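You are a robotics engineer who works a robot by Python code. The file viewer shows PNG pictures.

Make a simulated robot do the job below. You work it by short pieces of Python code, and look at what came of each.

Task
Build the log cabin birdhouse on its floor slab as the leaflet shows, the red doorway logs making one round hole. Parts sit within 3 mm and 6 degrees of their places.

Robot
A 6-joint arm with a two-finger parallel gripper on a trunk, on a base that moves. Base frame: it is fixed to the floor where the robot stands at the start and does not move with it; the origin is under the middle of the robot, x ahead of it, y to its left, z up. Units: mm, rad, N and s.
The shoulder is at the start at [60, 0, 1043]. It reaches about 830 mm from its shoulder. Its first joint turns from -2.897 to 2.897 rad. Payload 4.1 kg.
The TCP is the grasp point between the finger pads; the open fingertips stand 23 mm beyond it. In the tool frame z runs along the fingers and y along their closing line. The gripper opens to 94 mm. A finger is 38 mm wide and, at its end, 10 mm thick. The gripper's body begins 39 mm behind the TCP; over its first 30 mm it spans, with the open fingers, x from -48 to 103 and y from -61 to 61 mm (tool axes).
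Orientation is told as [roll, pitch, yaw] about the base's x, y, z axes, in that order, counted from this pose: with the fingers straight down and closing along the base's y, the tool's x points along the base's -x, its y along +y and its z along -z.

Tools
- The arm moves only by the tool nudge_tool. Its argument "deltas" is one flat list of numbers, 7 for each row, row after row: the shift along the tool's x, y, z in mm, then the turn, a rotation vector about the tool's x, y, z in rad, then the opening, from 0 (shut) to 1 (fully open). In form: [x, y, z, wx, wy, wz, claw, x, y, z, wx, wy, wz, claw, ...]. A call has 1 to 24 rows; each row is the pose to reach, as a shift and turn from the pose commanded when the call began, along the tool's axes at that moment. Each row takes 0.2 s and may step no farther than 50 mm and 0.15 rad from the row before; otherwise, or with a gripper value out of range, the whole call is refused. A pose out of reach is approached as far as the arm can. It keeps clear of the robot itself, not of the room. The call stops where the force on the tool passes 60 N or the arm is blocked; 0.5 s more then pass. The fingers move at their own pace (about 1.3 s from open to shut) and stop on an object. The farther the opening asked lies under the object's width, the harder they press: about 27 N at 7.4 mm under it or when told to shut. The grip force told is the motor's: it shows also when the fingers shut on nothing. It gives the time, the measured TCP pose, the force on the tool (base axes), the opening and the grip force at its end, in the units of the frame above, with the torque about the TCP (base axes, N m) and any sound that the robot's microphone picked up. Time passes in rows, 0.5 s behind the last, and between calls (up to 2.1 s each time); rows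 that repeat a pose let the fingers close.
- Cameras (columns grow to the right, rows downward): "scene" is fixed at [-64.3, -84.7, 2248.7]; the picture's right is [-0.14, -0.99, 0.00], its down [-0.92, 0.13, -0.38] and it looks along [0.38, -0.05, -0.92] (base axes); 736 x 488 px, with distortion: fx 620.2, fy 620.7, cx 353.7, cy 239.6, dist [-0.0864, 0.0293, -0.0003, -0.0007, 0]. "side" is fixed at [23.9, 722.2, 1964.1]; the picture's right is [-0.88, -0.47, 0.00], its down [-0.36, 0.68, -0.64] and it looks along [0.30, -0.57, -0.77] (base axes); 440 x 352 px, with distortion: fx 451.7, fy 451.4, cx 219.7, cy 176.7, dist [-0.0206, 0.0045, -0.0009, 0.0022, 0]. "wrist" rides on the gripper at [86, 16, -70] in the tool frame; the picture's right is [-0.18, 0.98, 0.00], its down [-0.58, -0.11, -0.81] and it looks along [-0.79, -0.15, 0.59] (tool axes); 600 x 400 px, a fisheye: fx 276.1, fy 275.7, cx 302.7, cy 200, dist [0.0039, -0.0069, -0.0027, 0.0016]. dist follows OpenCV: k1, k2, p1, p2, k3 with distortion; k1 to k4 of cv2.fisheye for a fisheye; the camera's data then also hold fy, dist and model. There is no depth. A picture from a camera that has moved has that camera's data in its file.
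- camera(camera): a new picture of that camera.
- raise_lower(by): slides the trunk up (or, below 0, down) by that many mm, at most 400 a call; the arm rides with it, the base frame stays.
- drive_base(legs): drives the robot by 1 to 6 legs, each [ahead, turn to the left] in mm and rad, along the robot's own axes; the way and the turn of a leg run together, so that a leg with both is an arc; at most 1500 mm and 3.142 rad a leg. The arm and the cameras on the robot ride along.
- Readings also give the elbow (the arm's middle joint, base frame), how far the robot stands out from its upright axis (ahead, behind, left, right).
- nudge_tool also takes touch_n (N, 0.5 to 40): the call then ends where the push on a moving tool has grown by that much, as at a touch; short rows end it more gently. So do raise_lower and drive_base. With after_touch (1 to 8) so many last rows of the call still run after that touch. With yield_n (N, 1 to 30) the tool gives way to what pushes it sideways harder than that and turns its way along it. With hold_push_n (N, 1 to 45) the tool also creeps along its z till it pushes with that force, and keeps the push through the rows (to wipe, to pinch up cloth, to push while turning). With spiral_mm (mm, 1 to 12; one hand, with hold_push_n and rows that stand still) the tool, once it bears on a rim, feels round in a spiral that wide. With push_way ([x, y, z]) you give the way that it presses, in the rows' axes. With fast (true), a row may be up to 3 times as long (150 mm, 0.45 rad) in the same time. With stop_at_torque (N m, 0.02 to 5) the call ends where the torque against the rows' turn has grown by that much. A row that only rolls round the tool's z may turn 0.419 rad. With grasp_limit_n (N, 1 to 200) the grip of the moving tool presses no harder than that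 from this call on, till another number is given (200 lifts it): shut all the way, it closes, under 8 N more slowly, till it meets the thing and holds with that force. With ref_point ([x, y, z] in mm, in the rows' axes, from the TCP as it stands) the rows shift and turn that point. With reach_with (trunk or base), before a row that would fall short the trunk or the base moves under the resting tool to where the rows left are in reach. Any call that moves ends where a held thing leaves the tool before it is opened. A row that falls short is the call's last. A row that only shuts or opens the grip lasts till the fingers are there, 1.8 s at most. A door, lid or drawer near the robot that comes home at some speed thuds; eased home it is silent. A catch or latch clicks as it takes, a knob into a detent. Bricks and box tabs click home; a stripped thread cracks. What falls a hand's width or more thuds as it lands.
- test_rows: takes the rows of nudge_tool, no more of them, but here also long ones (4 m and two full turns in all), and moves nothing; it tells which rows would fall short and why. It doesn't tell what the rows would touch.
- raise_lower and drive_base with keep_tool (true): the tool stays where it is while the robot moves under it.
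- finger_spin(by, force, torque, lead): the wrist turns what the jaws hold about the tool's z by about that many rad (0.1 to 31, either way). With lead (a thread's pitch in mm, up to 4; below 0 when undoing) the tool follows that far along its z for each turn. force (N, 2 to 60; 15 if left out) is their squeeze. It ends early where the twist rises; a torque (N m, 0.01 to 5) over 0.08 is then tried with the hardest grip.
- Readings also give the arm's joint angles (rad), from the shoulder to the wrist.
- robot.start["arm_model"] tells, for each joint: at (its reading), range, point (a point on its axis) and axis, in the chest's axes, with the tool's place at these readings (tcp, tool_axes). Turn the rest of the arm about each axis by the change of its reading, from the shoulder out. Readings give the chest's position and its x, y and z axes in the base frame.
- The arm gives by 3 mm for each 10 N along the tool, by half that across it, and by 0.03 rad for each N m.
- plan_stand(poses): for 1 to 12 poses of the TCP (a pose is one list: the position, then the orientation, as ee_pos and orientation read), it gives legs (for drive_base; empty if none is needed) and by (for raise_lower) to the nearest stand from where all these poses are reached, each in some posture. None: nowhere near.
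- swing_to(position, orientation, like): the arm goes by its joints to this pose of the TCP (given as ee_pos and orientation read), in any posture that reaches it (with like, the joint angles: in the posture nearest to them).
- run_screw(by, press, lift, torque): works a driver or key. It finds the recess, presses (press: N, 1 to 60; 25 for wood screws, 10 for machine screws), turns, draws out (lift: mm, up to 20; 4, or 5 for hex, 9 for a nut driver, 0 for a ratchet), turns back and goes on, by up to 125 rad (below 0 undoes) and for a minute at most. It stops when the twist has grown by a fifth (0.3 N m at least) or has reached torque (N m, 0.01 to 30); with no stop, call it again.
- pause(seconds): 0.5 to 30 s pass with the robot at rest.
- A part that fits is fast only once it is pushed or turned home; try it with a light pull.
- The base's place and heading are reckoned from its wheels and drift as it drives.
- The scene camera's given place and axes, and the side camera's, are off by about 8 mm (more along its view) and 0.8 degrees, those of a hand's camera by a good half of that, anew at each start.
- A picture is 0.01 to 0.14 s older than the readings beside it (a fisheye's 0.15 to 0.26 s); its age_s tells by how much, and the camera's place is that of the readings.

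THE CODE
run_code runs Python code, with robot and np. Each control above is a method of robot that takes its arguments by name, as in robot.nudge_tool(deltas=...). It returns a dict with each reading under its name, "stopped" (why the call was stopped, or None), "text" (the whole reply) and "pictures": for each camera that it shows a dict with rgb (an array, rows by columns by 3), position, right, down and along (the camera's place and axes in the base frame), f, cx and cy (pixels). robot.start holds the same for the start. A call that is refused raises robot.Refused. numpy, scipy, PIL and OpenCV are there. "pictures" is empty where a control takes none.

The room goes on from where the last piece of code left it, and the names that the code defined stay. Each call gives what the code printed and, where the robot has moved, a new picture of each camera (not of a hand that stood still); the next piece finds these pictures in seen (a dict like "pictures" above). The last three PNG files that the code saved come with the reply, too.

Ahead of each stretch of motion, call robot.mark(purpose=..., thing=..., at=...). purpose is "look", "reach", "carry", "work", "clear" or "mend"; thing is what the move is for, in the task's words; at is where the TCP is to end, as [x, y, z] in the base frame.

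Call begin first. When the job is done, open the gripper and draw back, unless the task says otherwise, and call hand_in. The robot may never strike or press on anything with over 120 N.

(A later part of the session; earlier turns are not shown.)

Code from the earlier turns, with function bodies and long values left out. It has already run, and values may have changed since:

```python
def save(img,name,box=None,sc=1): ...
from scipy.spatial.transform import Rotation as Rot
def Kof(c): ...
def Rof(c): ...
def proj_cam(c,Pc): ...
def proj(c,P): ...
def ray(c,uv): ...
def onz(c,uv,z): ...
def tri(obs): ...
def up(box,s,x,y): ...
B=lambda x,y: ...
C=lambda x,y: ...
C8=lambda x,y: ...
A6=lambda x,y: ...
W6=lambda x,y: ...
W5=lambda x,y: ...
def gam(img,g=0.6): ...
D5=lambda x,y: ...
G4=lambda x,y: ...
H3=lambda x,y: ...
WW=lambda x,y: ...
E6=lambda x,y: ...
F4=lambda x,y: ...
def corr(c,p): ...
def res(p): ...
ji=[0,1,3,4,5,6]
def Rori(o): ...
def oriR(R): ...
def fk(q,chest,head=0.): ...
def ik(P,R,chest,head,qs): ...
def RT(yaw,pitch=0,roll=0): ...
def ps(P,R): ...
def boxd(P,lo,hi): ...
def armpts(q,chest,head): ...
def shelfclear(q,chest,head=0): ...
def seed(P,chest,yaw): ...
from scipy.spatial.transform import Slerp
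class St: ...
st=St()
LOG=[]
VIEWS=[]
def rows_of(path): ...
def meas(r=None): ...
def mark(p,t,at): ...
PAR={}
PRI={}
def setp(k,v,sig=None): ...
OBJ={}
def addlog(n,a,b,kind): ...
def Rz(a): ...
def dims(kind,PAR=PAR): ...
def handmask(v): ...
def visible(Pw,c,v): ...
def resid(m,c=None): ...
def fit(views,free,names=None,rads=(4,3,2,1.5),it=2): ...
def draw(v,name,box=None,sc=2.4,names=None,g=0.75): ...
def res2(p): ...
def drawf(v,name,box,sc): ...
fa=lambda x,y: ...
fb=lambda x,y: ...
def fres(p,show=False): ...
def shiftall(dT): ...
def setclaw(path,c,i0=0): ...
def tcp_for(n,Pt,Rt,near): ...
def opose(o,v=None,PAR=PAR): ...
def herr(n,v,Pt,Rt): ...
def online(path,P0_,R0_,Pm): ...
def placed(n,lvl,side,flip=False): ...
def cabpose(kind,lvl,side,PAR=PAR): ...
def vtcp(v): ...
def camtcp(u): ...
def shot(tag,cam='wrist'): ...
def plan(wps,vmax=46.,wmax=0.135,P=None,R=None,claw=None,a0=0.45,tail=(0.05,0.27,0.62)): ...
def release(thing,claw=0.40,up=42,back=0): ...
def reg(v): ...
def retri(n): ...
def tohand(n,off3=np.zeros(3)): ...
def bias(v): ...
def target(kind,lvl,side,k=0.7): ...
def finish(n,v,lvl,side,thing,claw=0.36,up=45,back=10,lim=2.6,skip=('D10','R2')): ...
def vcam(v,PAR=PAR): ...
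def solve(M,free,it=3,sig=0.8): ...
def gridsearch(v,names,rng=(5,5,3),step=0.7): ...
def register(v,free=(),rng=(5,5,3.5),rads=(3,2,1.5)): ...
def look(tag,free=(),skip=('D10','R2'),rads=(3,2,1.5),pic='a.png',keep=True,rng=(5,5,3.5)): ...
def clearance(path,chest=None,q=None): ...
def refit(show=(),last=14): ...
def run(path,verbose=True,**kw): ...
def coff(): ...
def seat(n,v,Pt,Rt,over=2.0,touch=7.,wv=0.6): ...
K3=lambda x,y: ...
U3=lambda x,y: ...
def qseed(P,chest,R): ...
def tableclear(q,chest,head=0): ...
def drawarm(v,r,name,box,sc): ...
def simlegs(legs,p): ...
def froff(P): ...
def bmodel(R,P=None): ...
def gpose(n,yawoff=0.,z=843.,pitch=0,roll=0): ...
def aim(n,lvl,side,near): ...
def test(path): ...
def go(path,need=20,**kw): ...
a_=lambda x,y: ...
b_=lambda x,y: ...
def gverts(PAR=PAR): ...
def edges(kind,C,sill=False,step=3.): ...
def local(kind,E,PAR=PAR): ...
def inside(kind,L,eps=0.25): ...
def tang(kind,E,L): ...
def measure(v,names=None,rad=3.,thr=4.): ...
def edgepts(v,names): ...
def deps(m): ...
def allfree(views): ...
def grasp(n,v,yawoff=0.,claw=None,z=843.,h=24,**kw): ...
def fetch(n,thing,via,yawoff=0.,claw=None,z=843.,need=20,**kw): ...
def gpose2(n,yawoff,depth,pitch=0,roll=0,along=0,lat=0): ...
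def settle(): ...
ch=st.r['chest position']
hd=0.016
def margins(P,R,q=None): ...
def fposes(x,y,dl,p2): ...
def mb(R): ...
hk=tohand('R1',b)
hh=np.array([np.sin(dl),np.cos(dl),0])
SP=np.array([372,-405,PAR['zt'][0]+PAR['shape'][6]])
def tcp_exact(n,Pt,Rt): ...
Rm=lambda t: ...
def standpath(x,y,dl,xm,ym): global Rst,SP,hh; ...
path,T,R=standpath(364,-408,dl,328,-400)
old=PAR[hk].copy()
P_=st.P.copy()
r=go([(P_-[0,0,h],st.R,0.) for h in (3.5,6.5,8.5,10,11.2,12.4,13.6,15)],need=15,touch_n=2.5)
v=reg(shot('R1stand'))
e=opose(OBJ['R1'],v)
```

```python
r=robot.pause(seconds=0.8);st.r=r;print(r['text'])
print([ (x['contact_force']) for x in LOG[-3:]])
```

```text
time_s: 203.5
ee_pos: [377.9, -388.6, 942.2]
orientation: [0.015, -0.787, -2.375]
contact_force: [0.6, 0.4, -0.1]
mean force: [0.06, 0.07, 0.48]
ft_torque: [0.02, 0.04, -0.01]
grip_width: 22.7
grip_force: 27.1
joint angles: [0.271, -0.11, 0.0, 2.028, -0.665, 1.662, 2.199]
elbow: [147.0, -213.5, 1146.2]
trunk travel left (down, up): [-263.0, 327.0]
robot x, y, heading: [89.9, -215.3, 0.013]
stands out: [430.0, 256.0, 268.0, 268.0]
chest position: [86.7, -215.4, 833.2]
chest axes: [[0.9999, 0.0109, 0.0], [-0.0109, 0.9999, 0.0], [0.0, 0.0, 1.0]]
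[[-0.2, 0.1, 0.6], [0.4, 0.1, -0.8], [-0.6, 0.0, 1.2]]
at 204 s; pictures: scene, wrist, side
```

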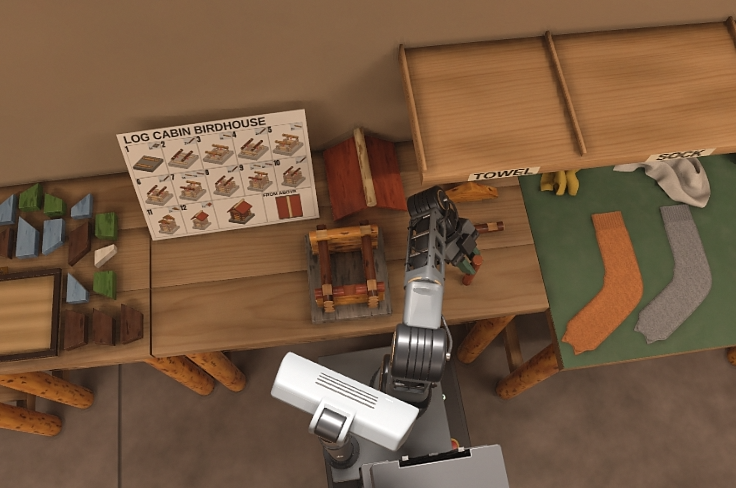

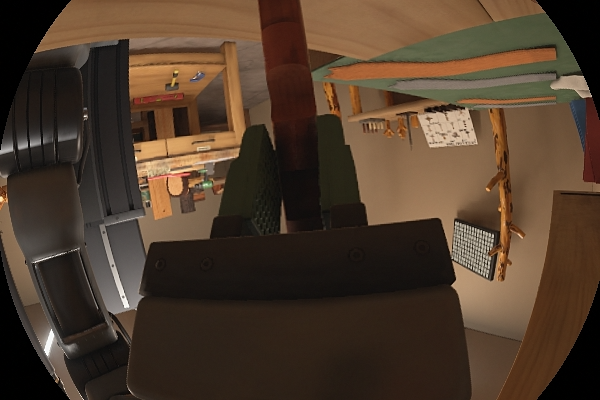

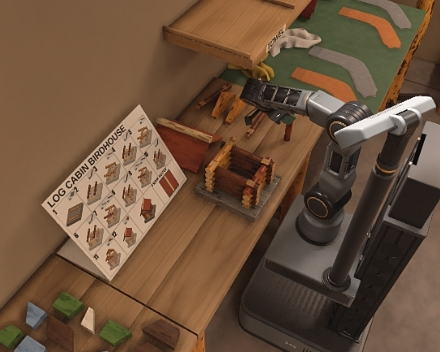

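```python
Ps=np.array([e[0][0],e[0][1],SP[2]]);hh=e[1][:,2]*[1,1,0];hh/=np.linalg.norm(hh)
Rs2=np.c_[[0,0,1.],np.cross(-hh,[0,0,1.]),-hh]   # turned over: its former underside is now 'up'
yaw=np.arctan2(hh[1],hh[0])-np.pi-PAR['fr'][5];p2=1.29
def hp(h,z,pit):
    R=RT(yaw,pit);Pv=np.r_[Ps[:2]+hh[:2]*h,z];return Pv-bmodel(R,Pv),R
def handgap(P,R):
    t=np.linspace(817,974,40);L=(np.c_[np.tile(Ps[:2],(40,1)),t]-(P+bmodel(R,P)))@R
    L2=np.concatenate([L+a*11.7*(R.T@hh) for a in (-1,0,1)])
    return min(boxd(L2,np.array([-48,-50,-200.]),np.array([27,50,-38.])).min(),boxd(L2,np.array([0,-5,-110.]),np.array([104,38,-50.])).min())
zt_=RT(yaw,p2)[:,2];gh=-17.0;gz=SP[2]+ (17+0)*np.cos(p2)*0+1
wp=[hp(6,951,-.45)+(.58,),hp(-20,953,0)+(None,),hp(-48,938,.6)+(None,),hp(-62,915,1.1)+(None,),hp(gh-36*np.sin(p2),gz+36*np.cos(p2),p2)+(None,)]
path=plan(wp,claw=.58)
print(len(path),[int(handgap(P,R)) for P,R,_ in path],clearance(path)[:2],[round(float(((P+bmodel(R,P)-Ps)@R[:,1])),1) for P,R,_ in path],test([(st.P,st.R,.58)]+path))
```

```text
19 [20, 17, 15, 13, 12, 13, 17, 18, 20, 24, 32, 41, 49, 57, 64, 70, 69, 69, 68] ([35, 24, 20, 28, 43, 62, 82, 102, 124, 146, 167, 187, 206, 223, 238, 249, 247, 246, 246], np.float64(0.0)) [1.4, 0.7, 0.1, -0.2, -0.1, 0.0, 0.1, 0.1, 0.2, 0.2, 0.2, 0.3, 0.3, 0.3, 0.3, 0.3, 0.3, 0.3, 0.3] every row is in reach
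at 204 s; pictures: scene, wrist, side
```

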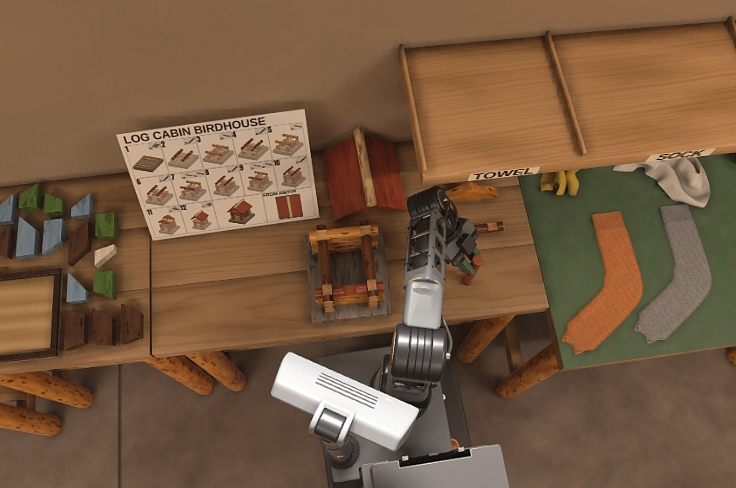

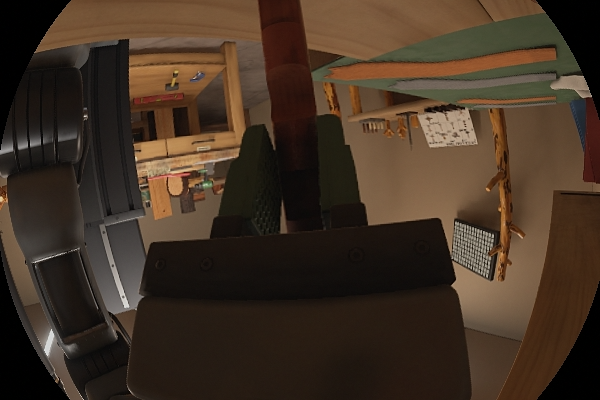

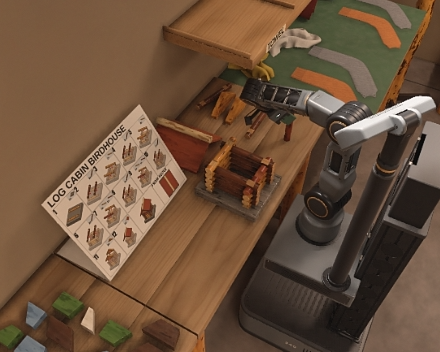

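```python
mark('clear','red doorway log',st.P)
r=run([(st.P,st.R,.6)])
setp('st_R1',np.r_[Ps,0,0,0],[3,3,1,.01,.01,.04]);OBJ['R1']=dict(kind='R',mode='free',par='st_R1',R=Rs2)
u=shot('open');a=gam(VIEWS[-2]['rgb'],.45)[0:250,200:400];b_=gam(u['rgb'],.45)[0:250,200:400]
save(np.concatenate([a,b_],1),'a.png',None,3)
```

```text
n 1 t 204.5 stop None pos [ 377.8 -388.5  942.2] err [-1.3  0.9  0. ] [-0.05 -0.23 -0.39] F [0.4, 0.7, 0.1] w 56.6 0.0 chest 833.2 []
at 205 s; pictures: scene, wrist, side, a.png
```

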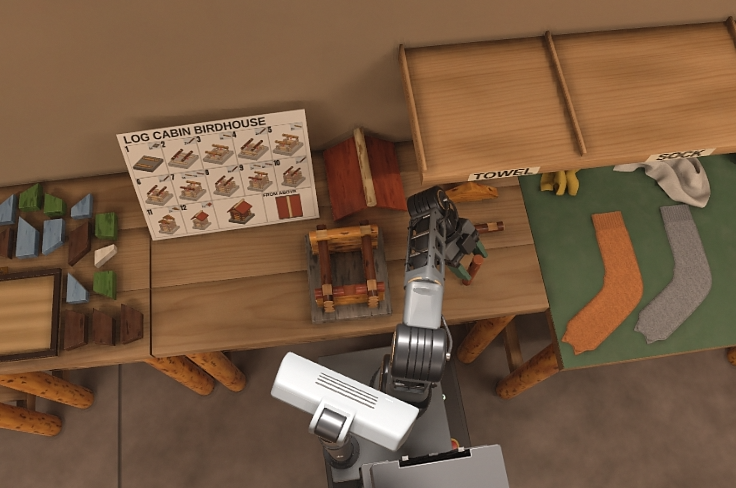

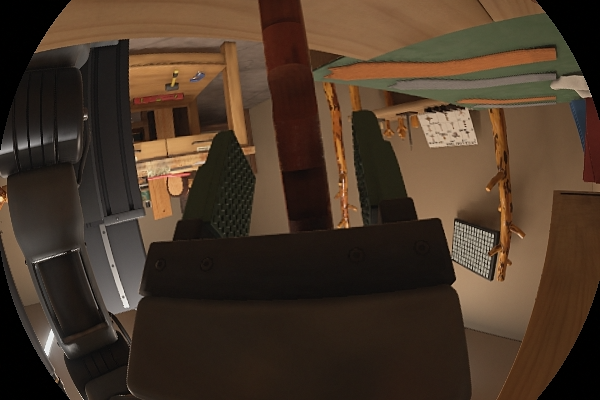

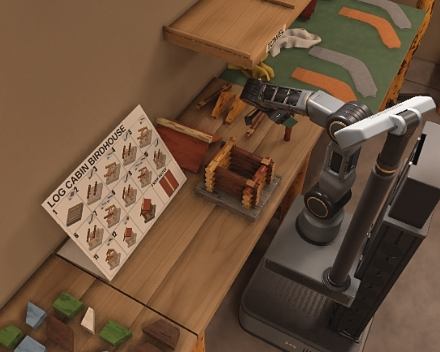

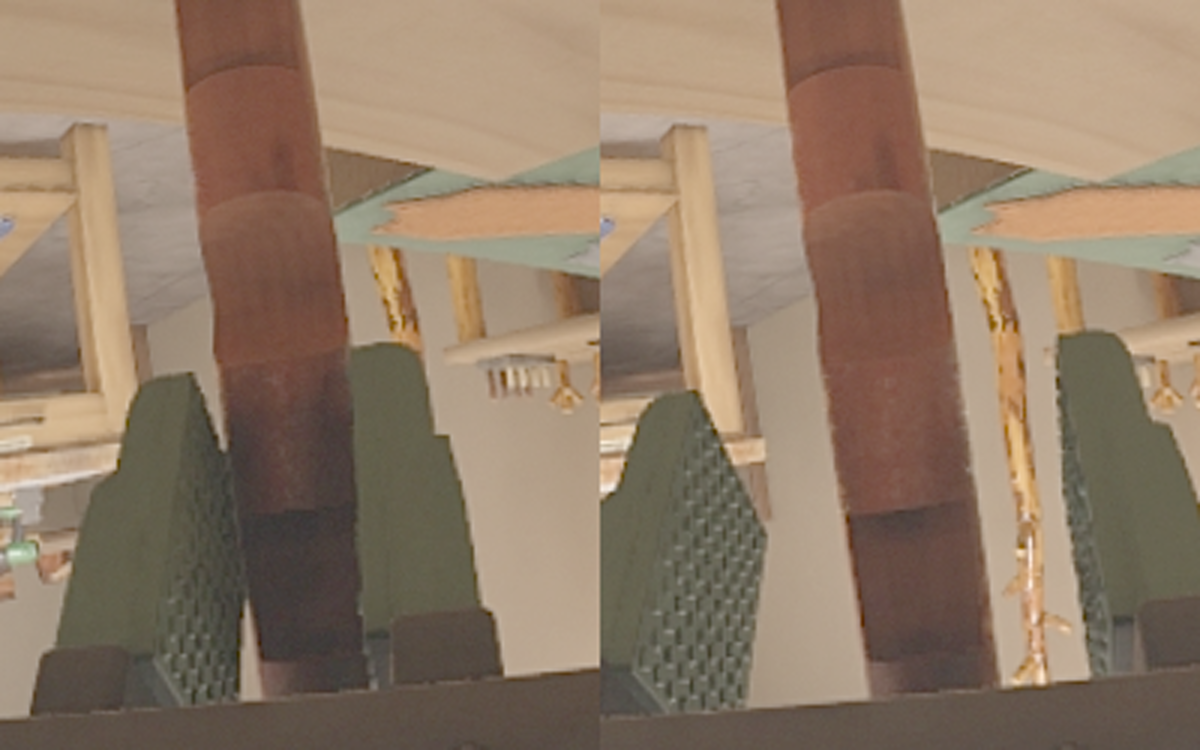

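```python
wp=[hp(6,951,-.45)+(None,),hp(-20,954,0)+(None,),hp(-48,938,.6)+(None,),hp(-62,915,1.1)+(None,),hp(gh-36*np.sin(p2),gz+36*np.cos(p2),p2)+(None,)]
path=plan(wp,wmax=.125)
mark('reach','red doorway log',hp(gh,gz,p2)[0])
r=go(path,need=17);settle()
v=reg(shot('R1stand2'));v['skip']=('D10',)
fixed=[n for n in v['objs'] if n not in ('R1','D10')]
d,s1,s0=gridsearch(v,fixed,(6,6,6));PAR[v['par']][:3]-=Rof(vcam(v)).T@d;print(d,s1,s0,fit([v],[v['par']],names=fixed,rads=(3,2,1.5))[1:3])
d,s1,s0=gridsearch(v,['R1'],(6,6,1));PAR['st_R1'][:3]+=d;print(d,s1,s0)
print(fit([v],['st_R1',v['par']],rads=(3,2,1.5))[:3],PAR['st_R1'],Ps,bias(v),bmodel(st.R))
draw(v,'a.png')
```

```text
n 20 t 208.9 stop None pos [ 324.7 -440.1  900. ] err [-1.7  0.5 -0.8] [-0.07 -0.07 -0.24] F [-0.4, -0.1, -0.5] w 56.6 0.1 chest 833.2 []
[2.8 0.7 2.1] 0.555705897765006 0.3608325725542054 (np.float64(0.22938620432944942), 734)
[2.8 1.4 0.7] 0.4533574834263938 0.19257632778816583
({'st_R1': array([0.299, 0.384, 0.452, 0.003, 0.003, 0.019]), 'v_74': array([0.312, 0.268, 0.228, 0.001, 0.001, 0.001])}, np.float64(0.22075989440193372), 869) [ 365.132 -405.592  894.409   -0.002    0.005   -0.002] [ 362.502 -406.923  893.439] [-3.662 -4.26  -0.086] [-0.682 -2.883  3.381]
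at 209 s; pictures: scene, wrist, side, a.png
```

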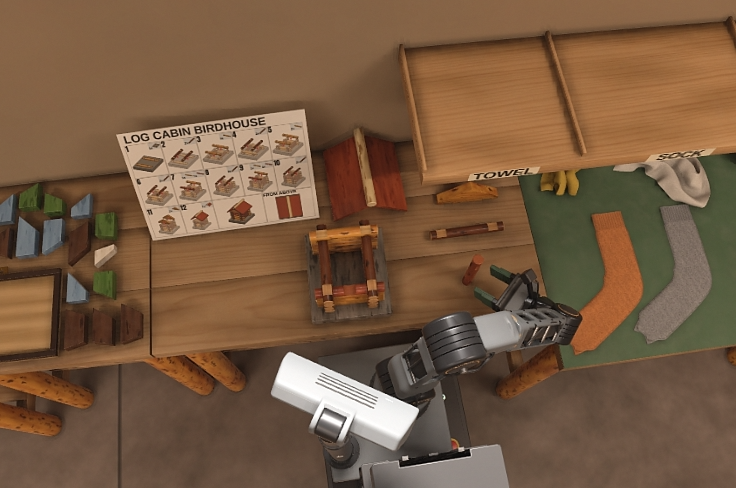

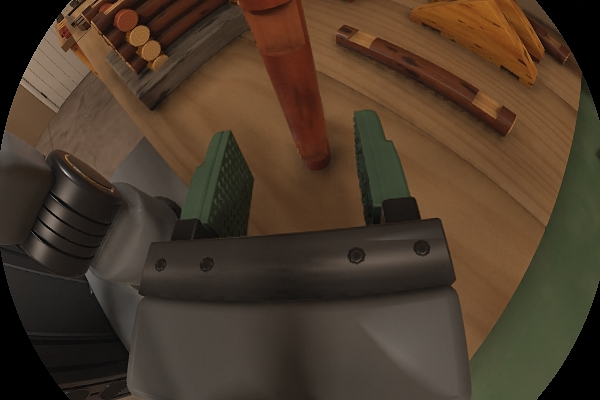

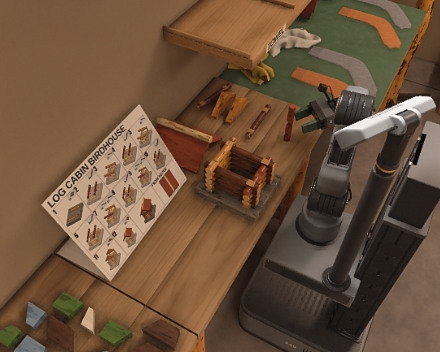

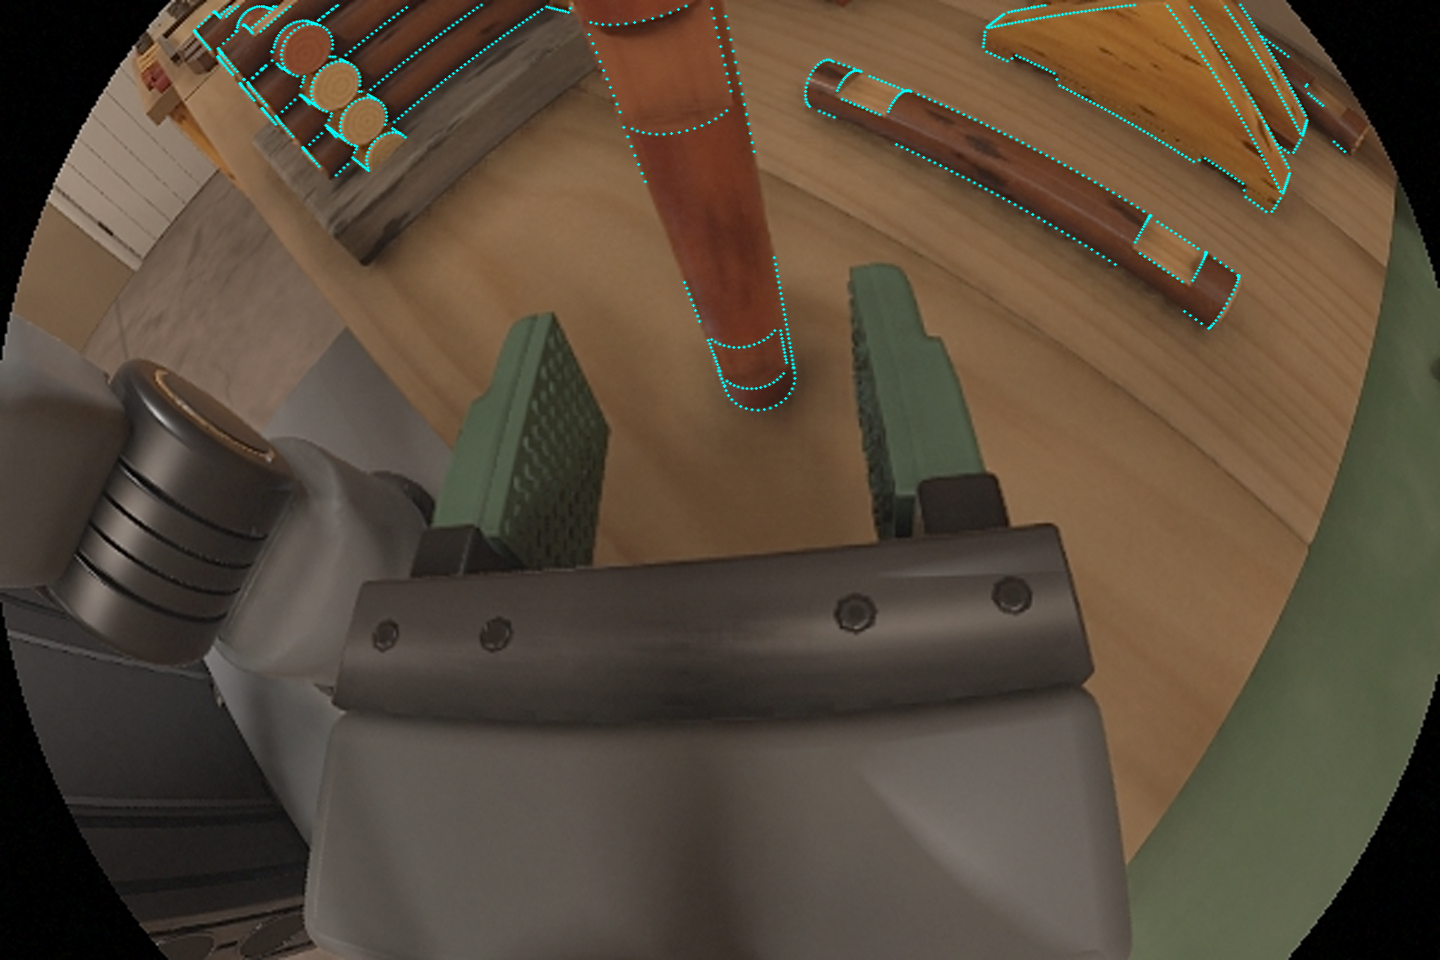

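```python
Pw,Rw=opose(OBJ['R1']);b=bias(v)
dR=vtcp(v)[1]@st.R.T
hh=-Rw[:,2]*[1,1,0];hh/=np.linalg.norm(hh)
Rg=dR.T@RT(np.arctan2(hh[1],hh[0])-np.pi,p2)
Gv=np.r_[Pw[:2]-17.3*hh[:2],Pw[2]+4.9];G=Gv-b;print(G,G-st.P,np.degrees(Rot.from_matrix(Rg@st.R.T).as_rotvec()))
path=plan([(G-Rg[:,2]*22,Rg,.42),(G,Rg,None)],vmax=22,tail=(.15,.55))
r=go(path+[(G,Rg,0.)])
def tohand_free(n,b):
    o=OBJ[n];Pw,Rw=opose(o);T,R=st.P+b,dR@st.R;off=R.T@(Pw-T);Rl=R.T@Rw
    if Rl[0,0]>0: Rl=Rl@Rz(np.pi)
    ax=Rl[:,0].copy();ax[1]=0;ax/=np.linalg.norm(ax);z=Rl[:,2]-ax*(ax@Rl[:,2]);z/=np.linalg.norm(z)
    k='h_%s_%d'%(n,len(VIEWS));setp(k,[off[0],0,off[2],0,0,0],[1.5,.4,1.0,.015,.006,.004])
    OBJ[n]=dict(kind=o['kind'],mode='hand',par=k,R=np.c_[ax,np.cross(z,ax),z]);return k
hk=tohand_free('R1',b);print(PAR[hk],OBJ['R1']['R'])
v=look('R1grip2',[hk],skip=('D10',),rng=(6,6,6),keep=False)
```

```text
[ 356.567 -413.572  899.395] [30.14  27.033 -1.443] [-0.173  0.156  0.169]
n 5 t 211.3 stop None pos [ 354.9 -411.9  897.6] err [-1.7  1.7 -1.8] [-0.34 -0.19 -0.25] F [0.6, 0.3, 0.5] w 22.4 26.7 chest 833.2 []
[ 0.086  0.    17.98   0.     0.     0.   ] [[-0.962  0.    -0.273]
 [ 0.     1.     0.   ]
 [ 0.273  0.    -0.962]]
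R1grip2 med 0.23 n 1085 score 0.55/0.35 vis-cmd [-4.  -3.4 -0.7] rot [-0.09 -0.34 -0.1 ] {'h_R1_75': [0.604, -0.18, 17.023, -0.004, 0.007, -0.001]}
at 211 s; pictures: scene, wrist, side, a.png
```

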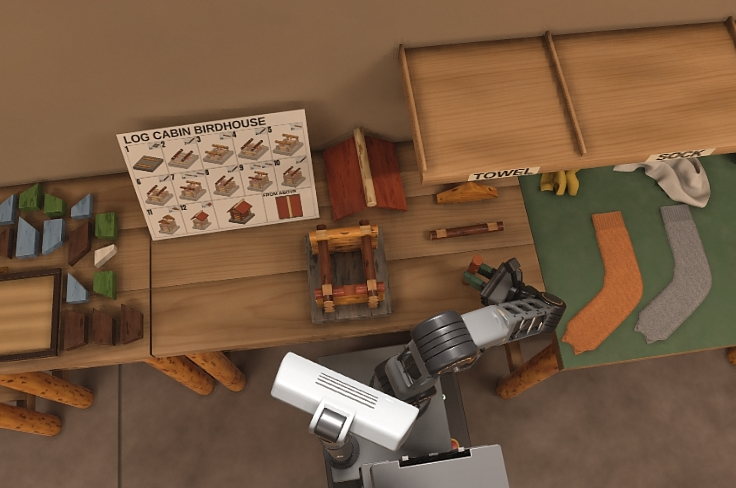

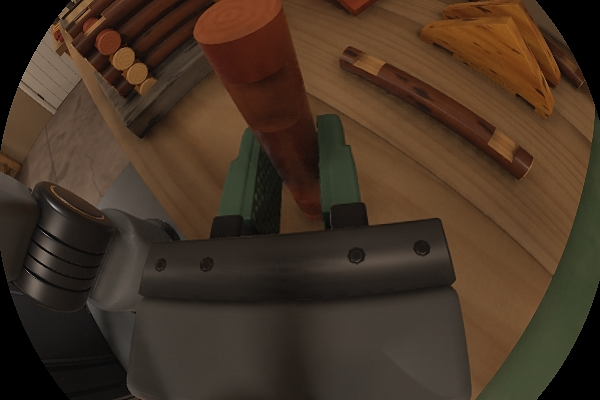

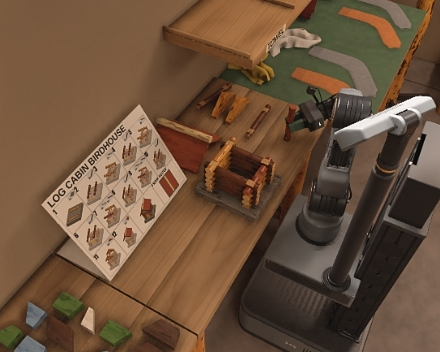

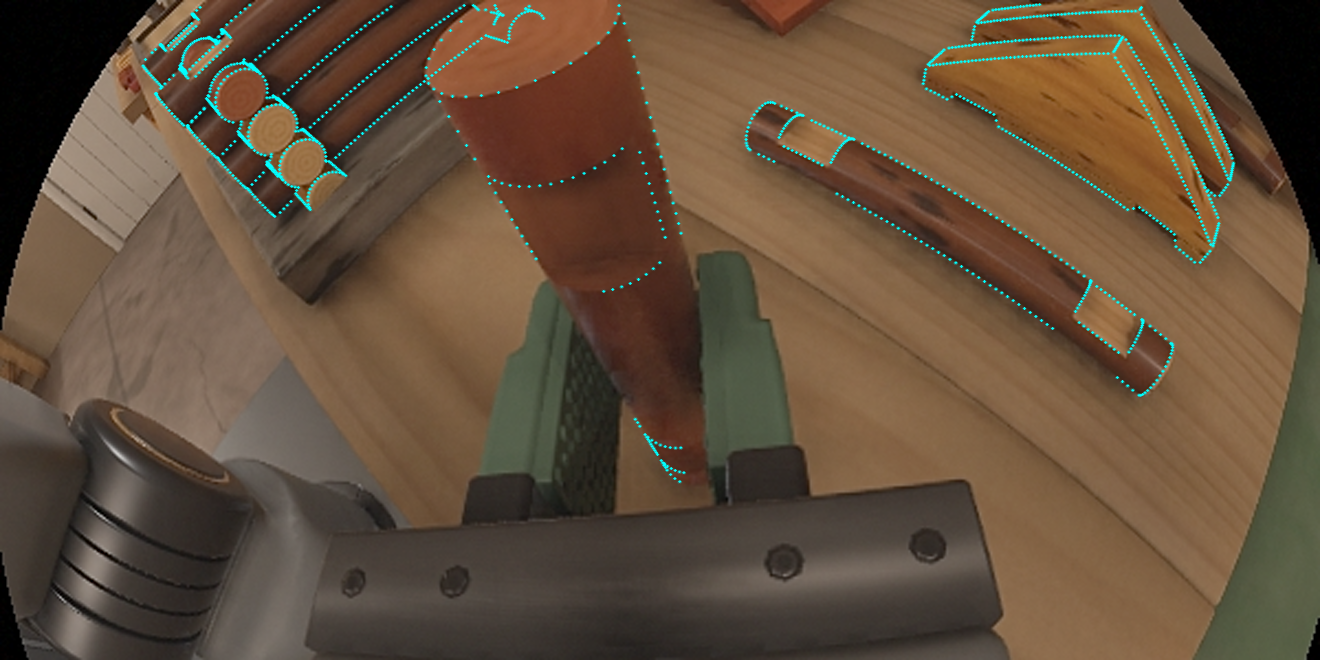

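```python
import inspect
print(st.P,st.claw);print(st.R.round(3));print(np.round(st.r['joint angles'],2))
T,R,Pt,Rt=aim('R1',8,-1,RT(-1.57,-.28));print(T.round(1),Pt.round(1));print(R.round(3))
print('angle',Rot.from_matrix(R@st.R.T).as_rotvec().round(2))
save(seen['side']['rgb'],'a.png',sc=2.5);save(seen['wrist']['rgb'],'b.png',sc=2)
```

```text
[ 356.567 -413.572  899.395] 0.0
[[ 0.198  0.708  0.678]
 [ 0.199 -0.707  0.679]
 [ 0.96   0.    -0.281]]
[1.31 0.05 0.   2.24 1.01 1.74 0.72]
[ 351.3 -115.3  960.3] [ 348.1 -118.6  942.2]
[[ 0.024  1.    -0.01 ]
 [ 0.96  -0.026 -0.278]
 [-0.279 -0.003 -0.96 ]]
angle [-1.47  0.63  0.6 ]
at 211 s; pictures: a.png, b.png
```

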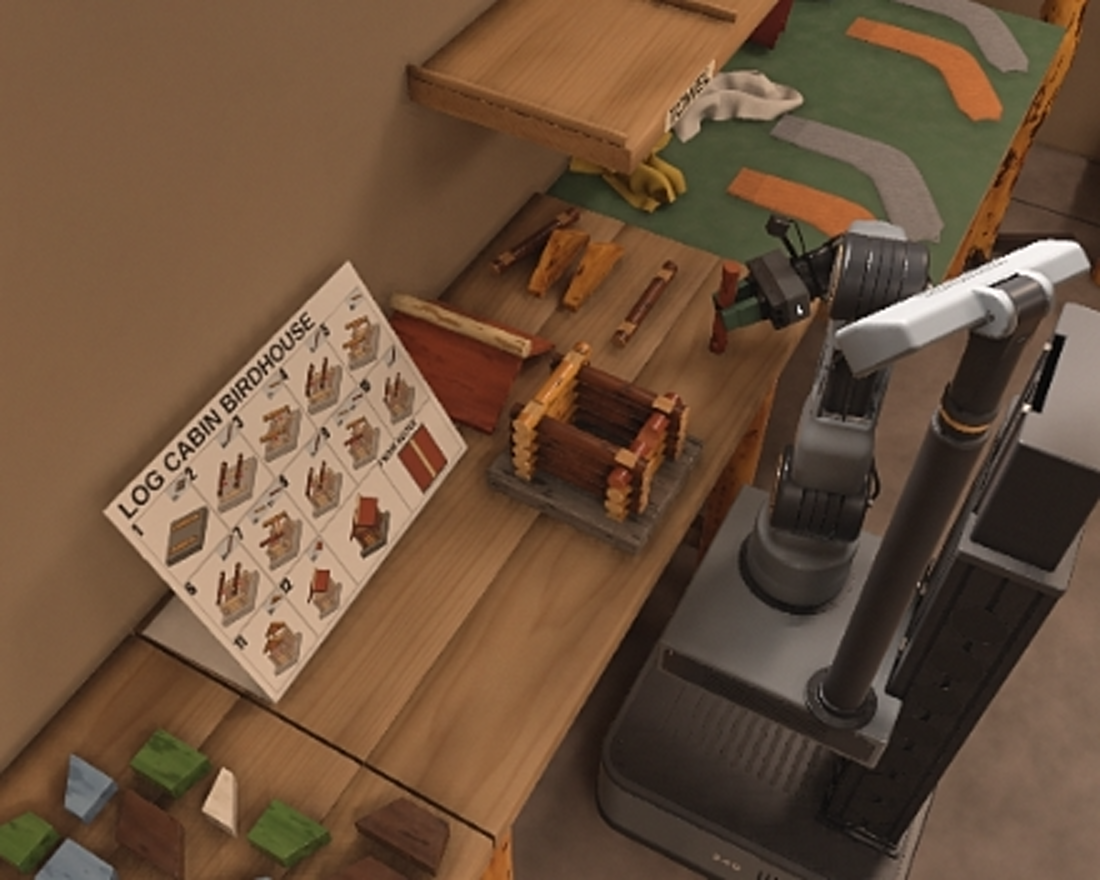

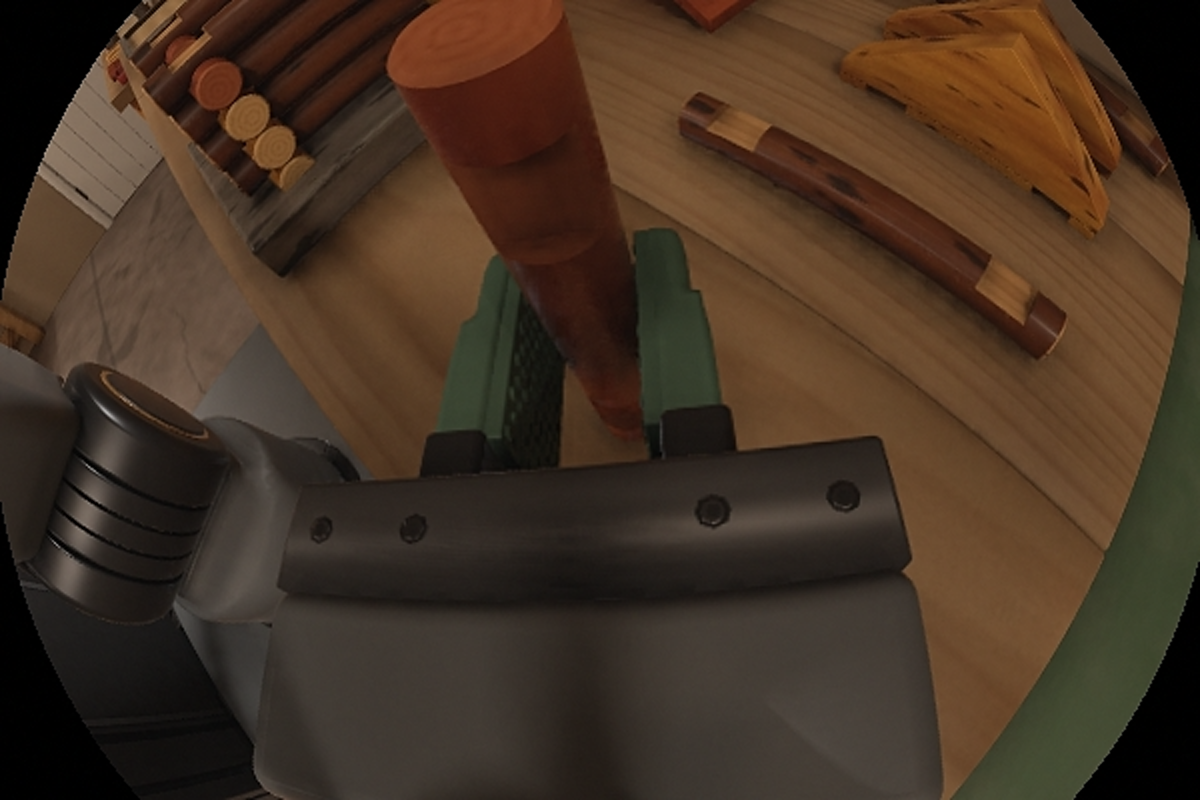

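```python
from scipy.spatial import cKDTree
def boxpts(lo,hi,s=3.):
    lo=np.array(lo,float);hi=np.array(hi,float);ax=[np.linspace(lo[i],hi[i],max(2,int((hi[i]-lo[i])/s)+2)) for i in range(3)];o=[]
    for i in range(3):
        j,k=[m for m in range(3) if m!=i];A,B=np.meshgrid(ax[j],ax[k])
        for val in (lo[i],hi[i]):
            p=np.zeros((A.size,3));p[:,i]=val;p[:,j]=A.ravel();p[:,k]=B.ravel();o.append(p)
    return np.concatenate(o)
def tripts(a,b,c,s=2.):
    n=int(max(np.linalg.norm(a-b),np.linalg.norm(a-c),np.linalg.norm(b-c))/s)+1;u,v=np.meshgrid(np.arange(n+1),np.arange(n+1));m=u+v<=n
    return a+np.outer(u[m]/n,b-a)+np.outer(v[m]/n,c-a)
def cylpts(h,r=11.7,s=2.):
    x=np.arange(-h,h+.01,2*h/int(2*h/s));a=np.linspace(0,2*np.pi,int(2*np.pi*r/s),endpoint=False);X,A=np.meshgrid(x,a)
    o=[np.c_[X.ravel(),r*np.cos(A.ravel()),r*np.sin(A.ravel())]]
    for rr in np.arange(1,r,s):
        for e in(-h,h):o.append(np.c_[np.full(len(a),e),rr*np.cos(a),rr*np.sin(a)])
    return np.concatenate(o)
from scipy.spatial import ConvexHull
def hullpts(V,s=2.):
    V=np.array(V,float);return np.concatenate([tripts(*V[t],s) for t in ConvexHull(V).simplices])
g=PAR['gshape']
GV=[[x,y,z] for y in(-g[0],g[0]) for x,z in((-g[1],g[4]),(g[1],g[4]),(-g[1],g[2]),(g[1],g[2]),(0,g[3]))]
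KP={'D':cylpts(92),'L':cylpts(77.2),'R':cylpts(77.2),'G':hullpts(GV,2.5)}
def handpts(w):
    o=[]
    for s in(-1,1):
        for x,t,z0,z1 in((19,10,1,23),(19,12.5,-22,1),(19,14.5,-39,-22)):
            y=sorted([s*w/2,s*(w/2+t)]);o.append(boxpts([-x,y[0],z0],[x,y[1],z1],2.5))
    o.append(boxpts([-48,-46,-69],[48,46,-39]));o.append(boxpts([48,-15,-95],[103,40,-52]));o.append(boxpts([-48,-48,-160],[48,48,-69],5))
    return np.concatenate(o)
ROOFV=[[566,-292,817],[566,-106,817],[772,-286,817],[772,-100,817],[563,-200,912],[775,-194,912],[566,-292,828],[566,-106,828],[772,-286,828],[772,-100,828]]
def envtrees(excl=()):
    E={}
    for n,o in OBJ.items():
        if n in excl or o['mode']=='hand' or o['kind'] not in KP: continue
        P,R=opose(o);E[n]=cKDTree(P+KP[o['kind']]@R.T)
    s=PAR['slab'];E['slab']=cKDTree(s[:3]+boxpts([-110,-95,-30],[110,95,0],4)@Rz(s[3]).T)
    if 'F' not in OBJ and 'roof' not in excl: E['roof']=cKDTree(hullpts(ROOFV,4))
    return E
def dense(path,k=3,start=None):
    Ps=[(st.P,st.R,st.claw) if start is None else start]+list(path);o=[]
    for a,b in zip(Ps[:-1],Ps[1:]):
        sl=Slerp([0,1],Rot.from_matrix(np.array([a[1],b[1]])))
        for t in np.arange(1,k+1)/k:o.append((a[0]+t*(b[0]-a[0]),sl(t).as_matrix(),b[2]))
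    return o
def coll(path,held=None,off=np.zeros(3),w=None,excl=(),k=2,start=None,hp=None):
    E=envtrees(excl);out=[]
    if held:
        o=OBJ[held];p=PAR[o['par']];hp=p[:3]+KP[o['kind']]@(Rot.from_rotvec(p[3:6]).as_matrix()@o['R']).T
    for P,R,c in dense(path,k,start):
        row=[]
        for pts in ([handpts(w if w else max(c*94,22.4))]+([hp] if hp is not None else [])):
            W=P+off+pts@R.T;best=min((W[:,2].min()-817,'table'),(772-W[:,0].max(),'wall'))
            for n,t in E.items():
                d=t.query(W[::2],distance_upper_bound=max(min(best[0],40),0.1))[0].min()
                if d<best[0]:best=(d,n)
            row.append('%s%d'%(best[1]+':',round(best[0])) if best[0]<40 else '-')
        out.append('/'.join(row))
    return ' '.join(out)
def chk(path,q=None):
    global ch,hd
    ch=st.r['chest position'];hd=np.arctan2(st.r['chest axes'][0][1],st.r['chest axes'][0][0])
    q=np.array(st.r['joint angles'])[ji] if q is None else q
    for P,R,c in path:
        q,m=margins(P,R,q);print(np.round(P).astype(int),q.round(2),m)
    return q
sl=Slerp([0,1],Rot.from_matrix(np.array([st.R,R])));Rm=lambda t: sl(t).as_matrix()
wps=[(st.P+[3,3,24],Rm(.02),None),([392,-345,975],Rm(.4),None),([404,-240,1003],Rm(.85),None),([385,-150,1003],R,None),(T+[0,0,17],R,None)]
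path=plan(wps);print(len(path),test(path));chk(path);print(coll(path,'R1',off=np.array([-2,0,-1.])))
```

```text
18 every row is in reach
[ 359 -412  919] [1.3  0.01 2.21 1.02 1.76 0.78] {'e': np.float64(0.0), 'jl': 0.25, 'elb': 118, 'shelf': 223, 'tab': 70}
[ 364 -404  937] [ 1.25 -0.06  2.17  0.97  1.74  0.83] {'e': np.float64(0.0), 'jl': 0.27, 'elb': 113, 'shelf': 198, 'tab': 70}
[ 372 -393  950] [ 1.19 -0.12  2.13  0.91  1.7   0.88] {'e': np.float64(0.0), 'jl': 0.3, 'elb': 106, 'shelf': 175, 'tab': 70}
[ 379 -380  959] [ 1.11 -0.18  2.11  0.85  1.66  0.92] {'e': np.float64(0.0), 'jl': 0.35, 'elb': 98, 'shelf': 153, 'tab': 70}
[ 386 -365  967] [ 1.03 -0.24  2.09  0.78  1.61  0.97] {'e': np.float64(0.0), 'jl': 0.4, 'elb': 87, 'shelf': 130, 'tab': 70}
[ 391 -350  973] [ 0.93 -0.29  2.07  0.69  1.56  1.02] {'e': np.float64(0.0), 'jl': 0.44, 'elb': 75, 'shelf': 110, 'tab': 70}
[ 394 -336  979] [ 0.83 -0.33  2.05  0.6   1.53  1.09] {'e': np.float64(0.0), 'jl': 0.48, 'elb': 62, 'shelf': 92, 'tab': 70}
[ 397 -322  986] [ 0.72 -0.36  2.03  0.49  1.5   1.16] {'e': np.float64(0.0), 'jl': 0.51, 'elb': 49, 'shelf': 75, 'tab': 70}
[ 399 -307  992] [ 0.6  -0.39  2.01  0.37  1.48  1.25] {'e': np.float64(0.0), 'jl': 0.53, 'elb': 37, 'shelf': 61, 'tab': 70}
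[ 402 -291  997] [ 0.47 -0.41  1.99  0.25  1.48  1.35] {'e': np.float64(0.0), 'jl': 0.53, 'elb': 26, 'shelf': 48, 'tab': 70}
[ 403 -273 1001] [ 0.31 -0.41  1.97  0.12  1.48  1.46] {'e': np.float64(0.0), 'jl': 0.52, 'elb': 19, 'shelf': 38, 'tab': 70}
[ 404 -250 1003] [ 0.14 -0.41  1.96 -0.01  1.51  1.59] {'e': np.float64(0.0), 'jl': 0.5, 'elb': 16, 'shelf': 36, 'tab': 70}
[ 402 -218 1003] [-0.07 -0.4   1.95 -0.13  1.56  1.74] {'e': np.float64(0.0), 'jl': 0.45, 'elb': 20, 'shelf': 60, 'tab': 70}
[ 393 -176 1003] [-0.29 -0.37  1.94 -0.21  1.63  1.92] {'e': np.float64(0.0), 'jl': 0.37, 'elb': 31, 'shelf': 107, 'tab': 70}
[ 377 -137  999] [-0.49 -0.35  1.94 -0.24  1.7   2.08] {'e': np.float64(0.0), 'jl': 0.31, 'elb': 43, 'shelf': 154, 'tab': 70}
[ 360 -122  985] [-0.57 -0.37  2.   -0.23  1.68  2.17] {'e': np.float64(0.0), 'jl': 0.33, 'elb': 40, 'shelf': 179, 'tab': 70}
[ 353 -116  979] [-0.61 -0.38  2.03 -0.22  1.67  2.21] {'e': np.float64(0.0), 'jl': 0.33, 'elb': 39, 'shelf': 189, 'tab': 70}
[ 351 -115  977] [-0.61 -0.39  2.03 -0.22  1.67  2.22] {'e': np.float64(0.0), 'jl': 0.34, 'elb': 39, 'shelf': 190, 'tab': 70}
-/table:9 -/table:19 -/table:27 -/table:35 -/- -/- -/- -/- -/- -/- -/- -/- -/- -/- -/- -/- -/- -/- -/- -/- -/- -/- -/- -/- -/- -/D8:39 D8:35/D8:35 D8:34/D8:32 D8:36/D8:29 D8:39/D8:28 R2:34/D8:21 R2:27/D8:14 R2:24/D8:11 R2:22/D8:7 R2:21/D8:7 R2:21/D8:6
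at 211 s; pictures: scene, wrist, side
```

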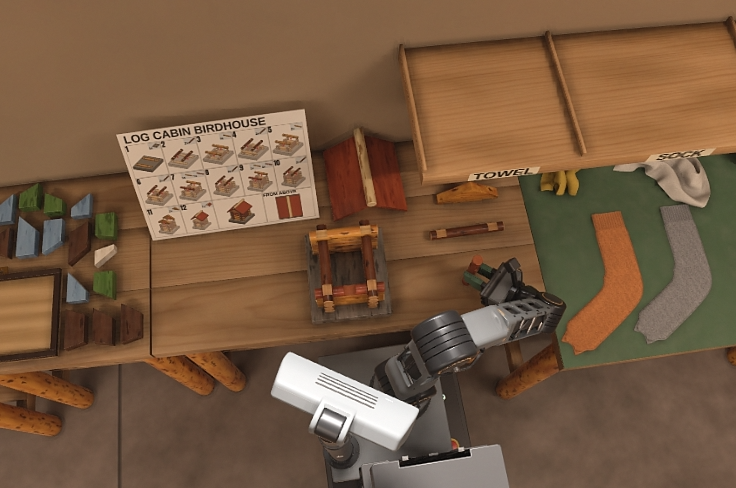

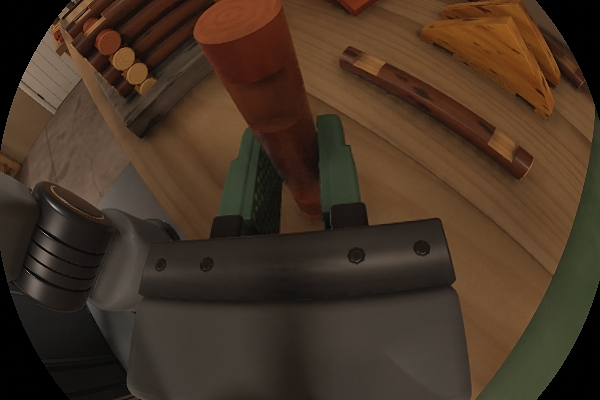

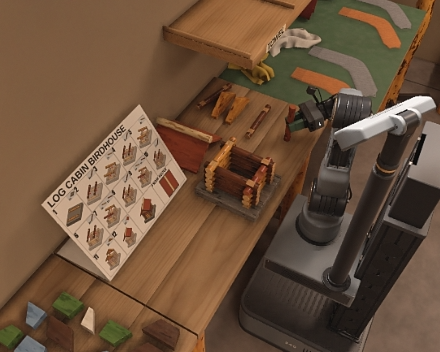

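```python
mark('carry','red doorway log (hollow down)',T)
r=go(path)
v=look('R1hover',[hk],skip=('D10',))
print(herr('R1',v,Pt,Rt), bias(v), bmodel(st.R))
```

```text
n 18 t 215.2 stop None pos [ 349.2 -113.9  974.7] err [-2.1  1.4 -2.6] [-0.1  -0.23 -0.03] F [-0.1, 0.9, -0.3] w 22.4 27.4 chest 833.2 []
R1hover med 0.25 n 823 score 0.49/0.30 vis-cmd [-2.2  2.3 -1.3] rot [ 0.1  -0.48  0.24] {'h_R1_75': [0.649, -0.131, 17.071, -0.001, 0.007, -0.001]}
(array([ -0.931,  -1.449, -17.243]), array([-0.002,  0.006,  0.002]), array([ 349.001, -117.136,  959.462])) [-2.158  2.28  -1.256] [-3.073  1.053 -1.842]
at 215 s; pictures: scene, wrist, side, a.png
```

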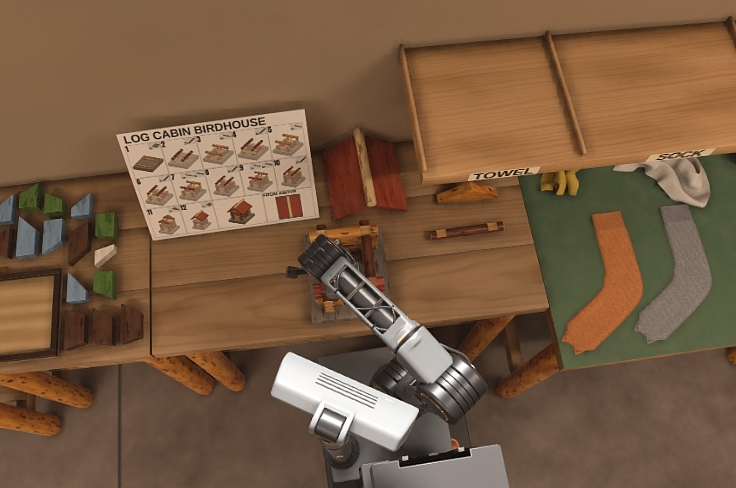

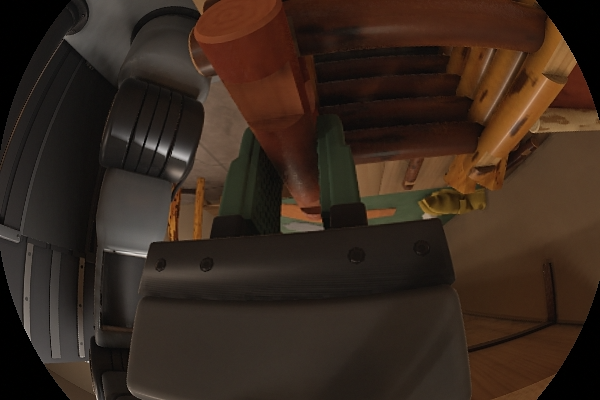

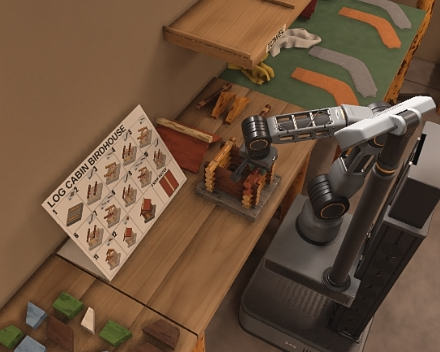

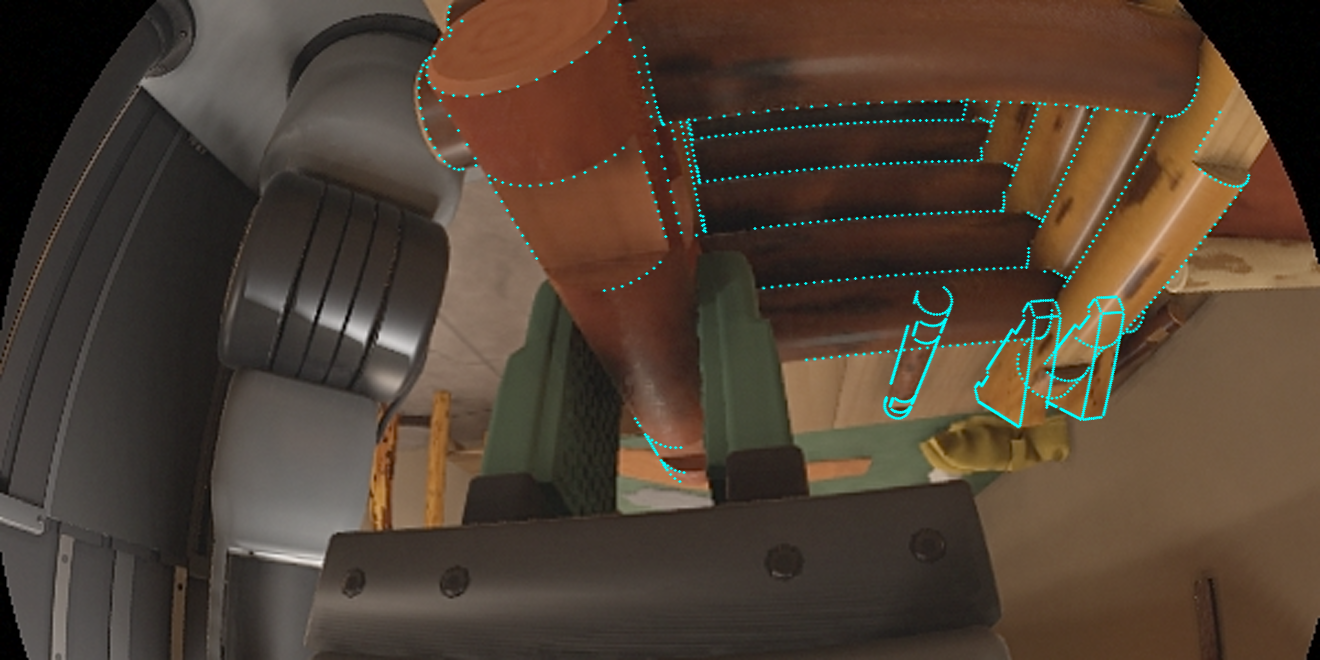

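```python
v=finish('R1',v,8,-1,'red doorway log (hollow down)',claw=0.40,up=45,back=0,skip=('D10',))
```

```text
n 7 t 217.3 stop stopped in row 7: the force on the tool changed by as much as was aske pos [ 350.  -114.7  960.2] err [-0.8  1.5  1.9] [-0.01 -0.36 -0.02] F [1.5, -0.4, 1.4] w 22.4 27.2 chest 833.1 []
shift [ -0.5  -0.9 -17. ] rot [-0.09  0.25  0.06] z above seat -0.1 tq [-0.01, -0.02, 0.04]
R1seat med 0.27 n 671 score 0.53/0.30 vis-cmd [-3.2  2.3 -1.1] rot [ 0.08 -0.39  0.29] {}
seat err [ 0.7 -0.6 -0.3] [-0.02  0.02 -0.02]
n 5 t 219.2 stop None pos [ 352.4 -102.4 1002.3] err [ 0.9  1.2 -1.1] [-0.06  0.02 -0.13] F [-0.5, 0.4, 0.1] w 37.4 0.0 chest 833.2 []
R1done med 0.26 n 1011 score 0.52/0.32 vis-cmd [-1.9  1.8 -1.9] rot [0.16 0.06 0.22] {'c_R1': [0.977, 0.492, -0.112, 0.0, -0.001, -0.001]}
at 219 s; pictures: scene, wrist, side, a.png
```

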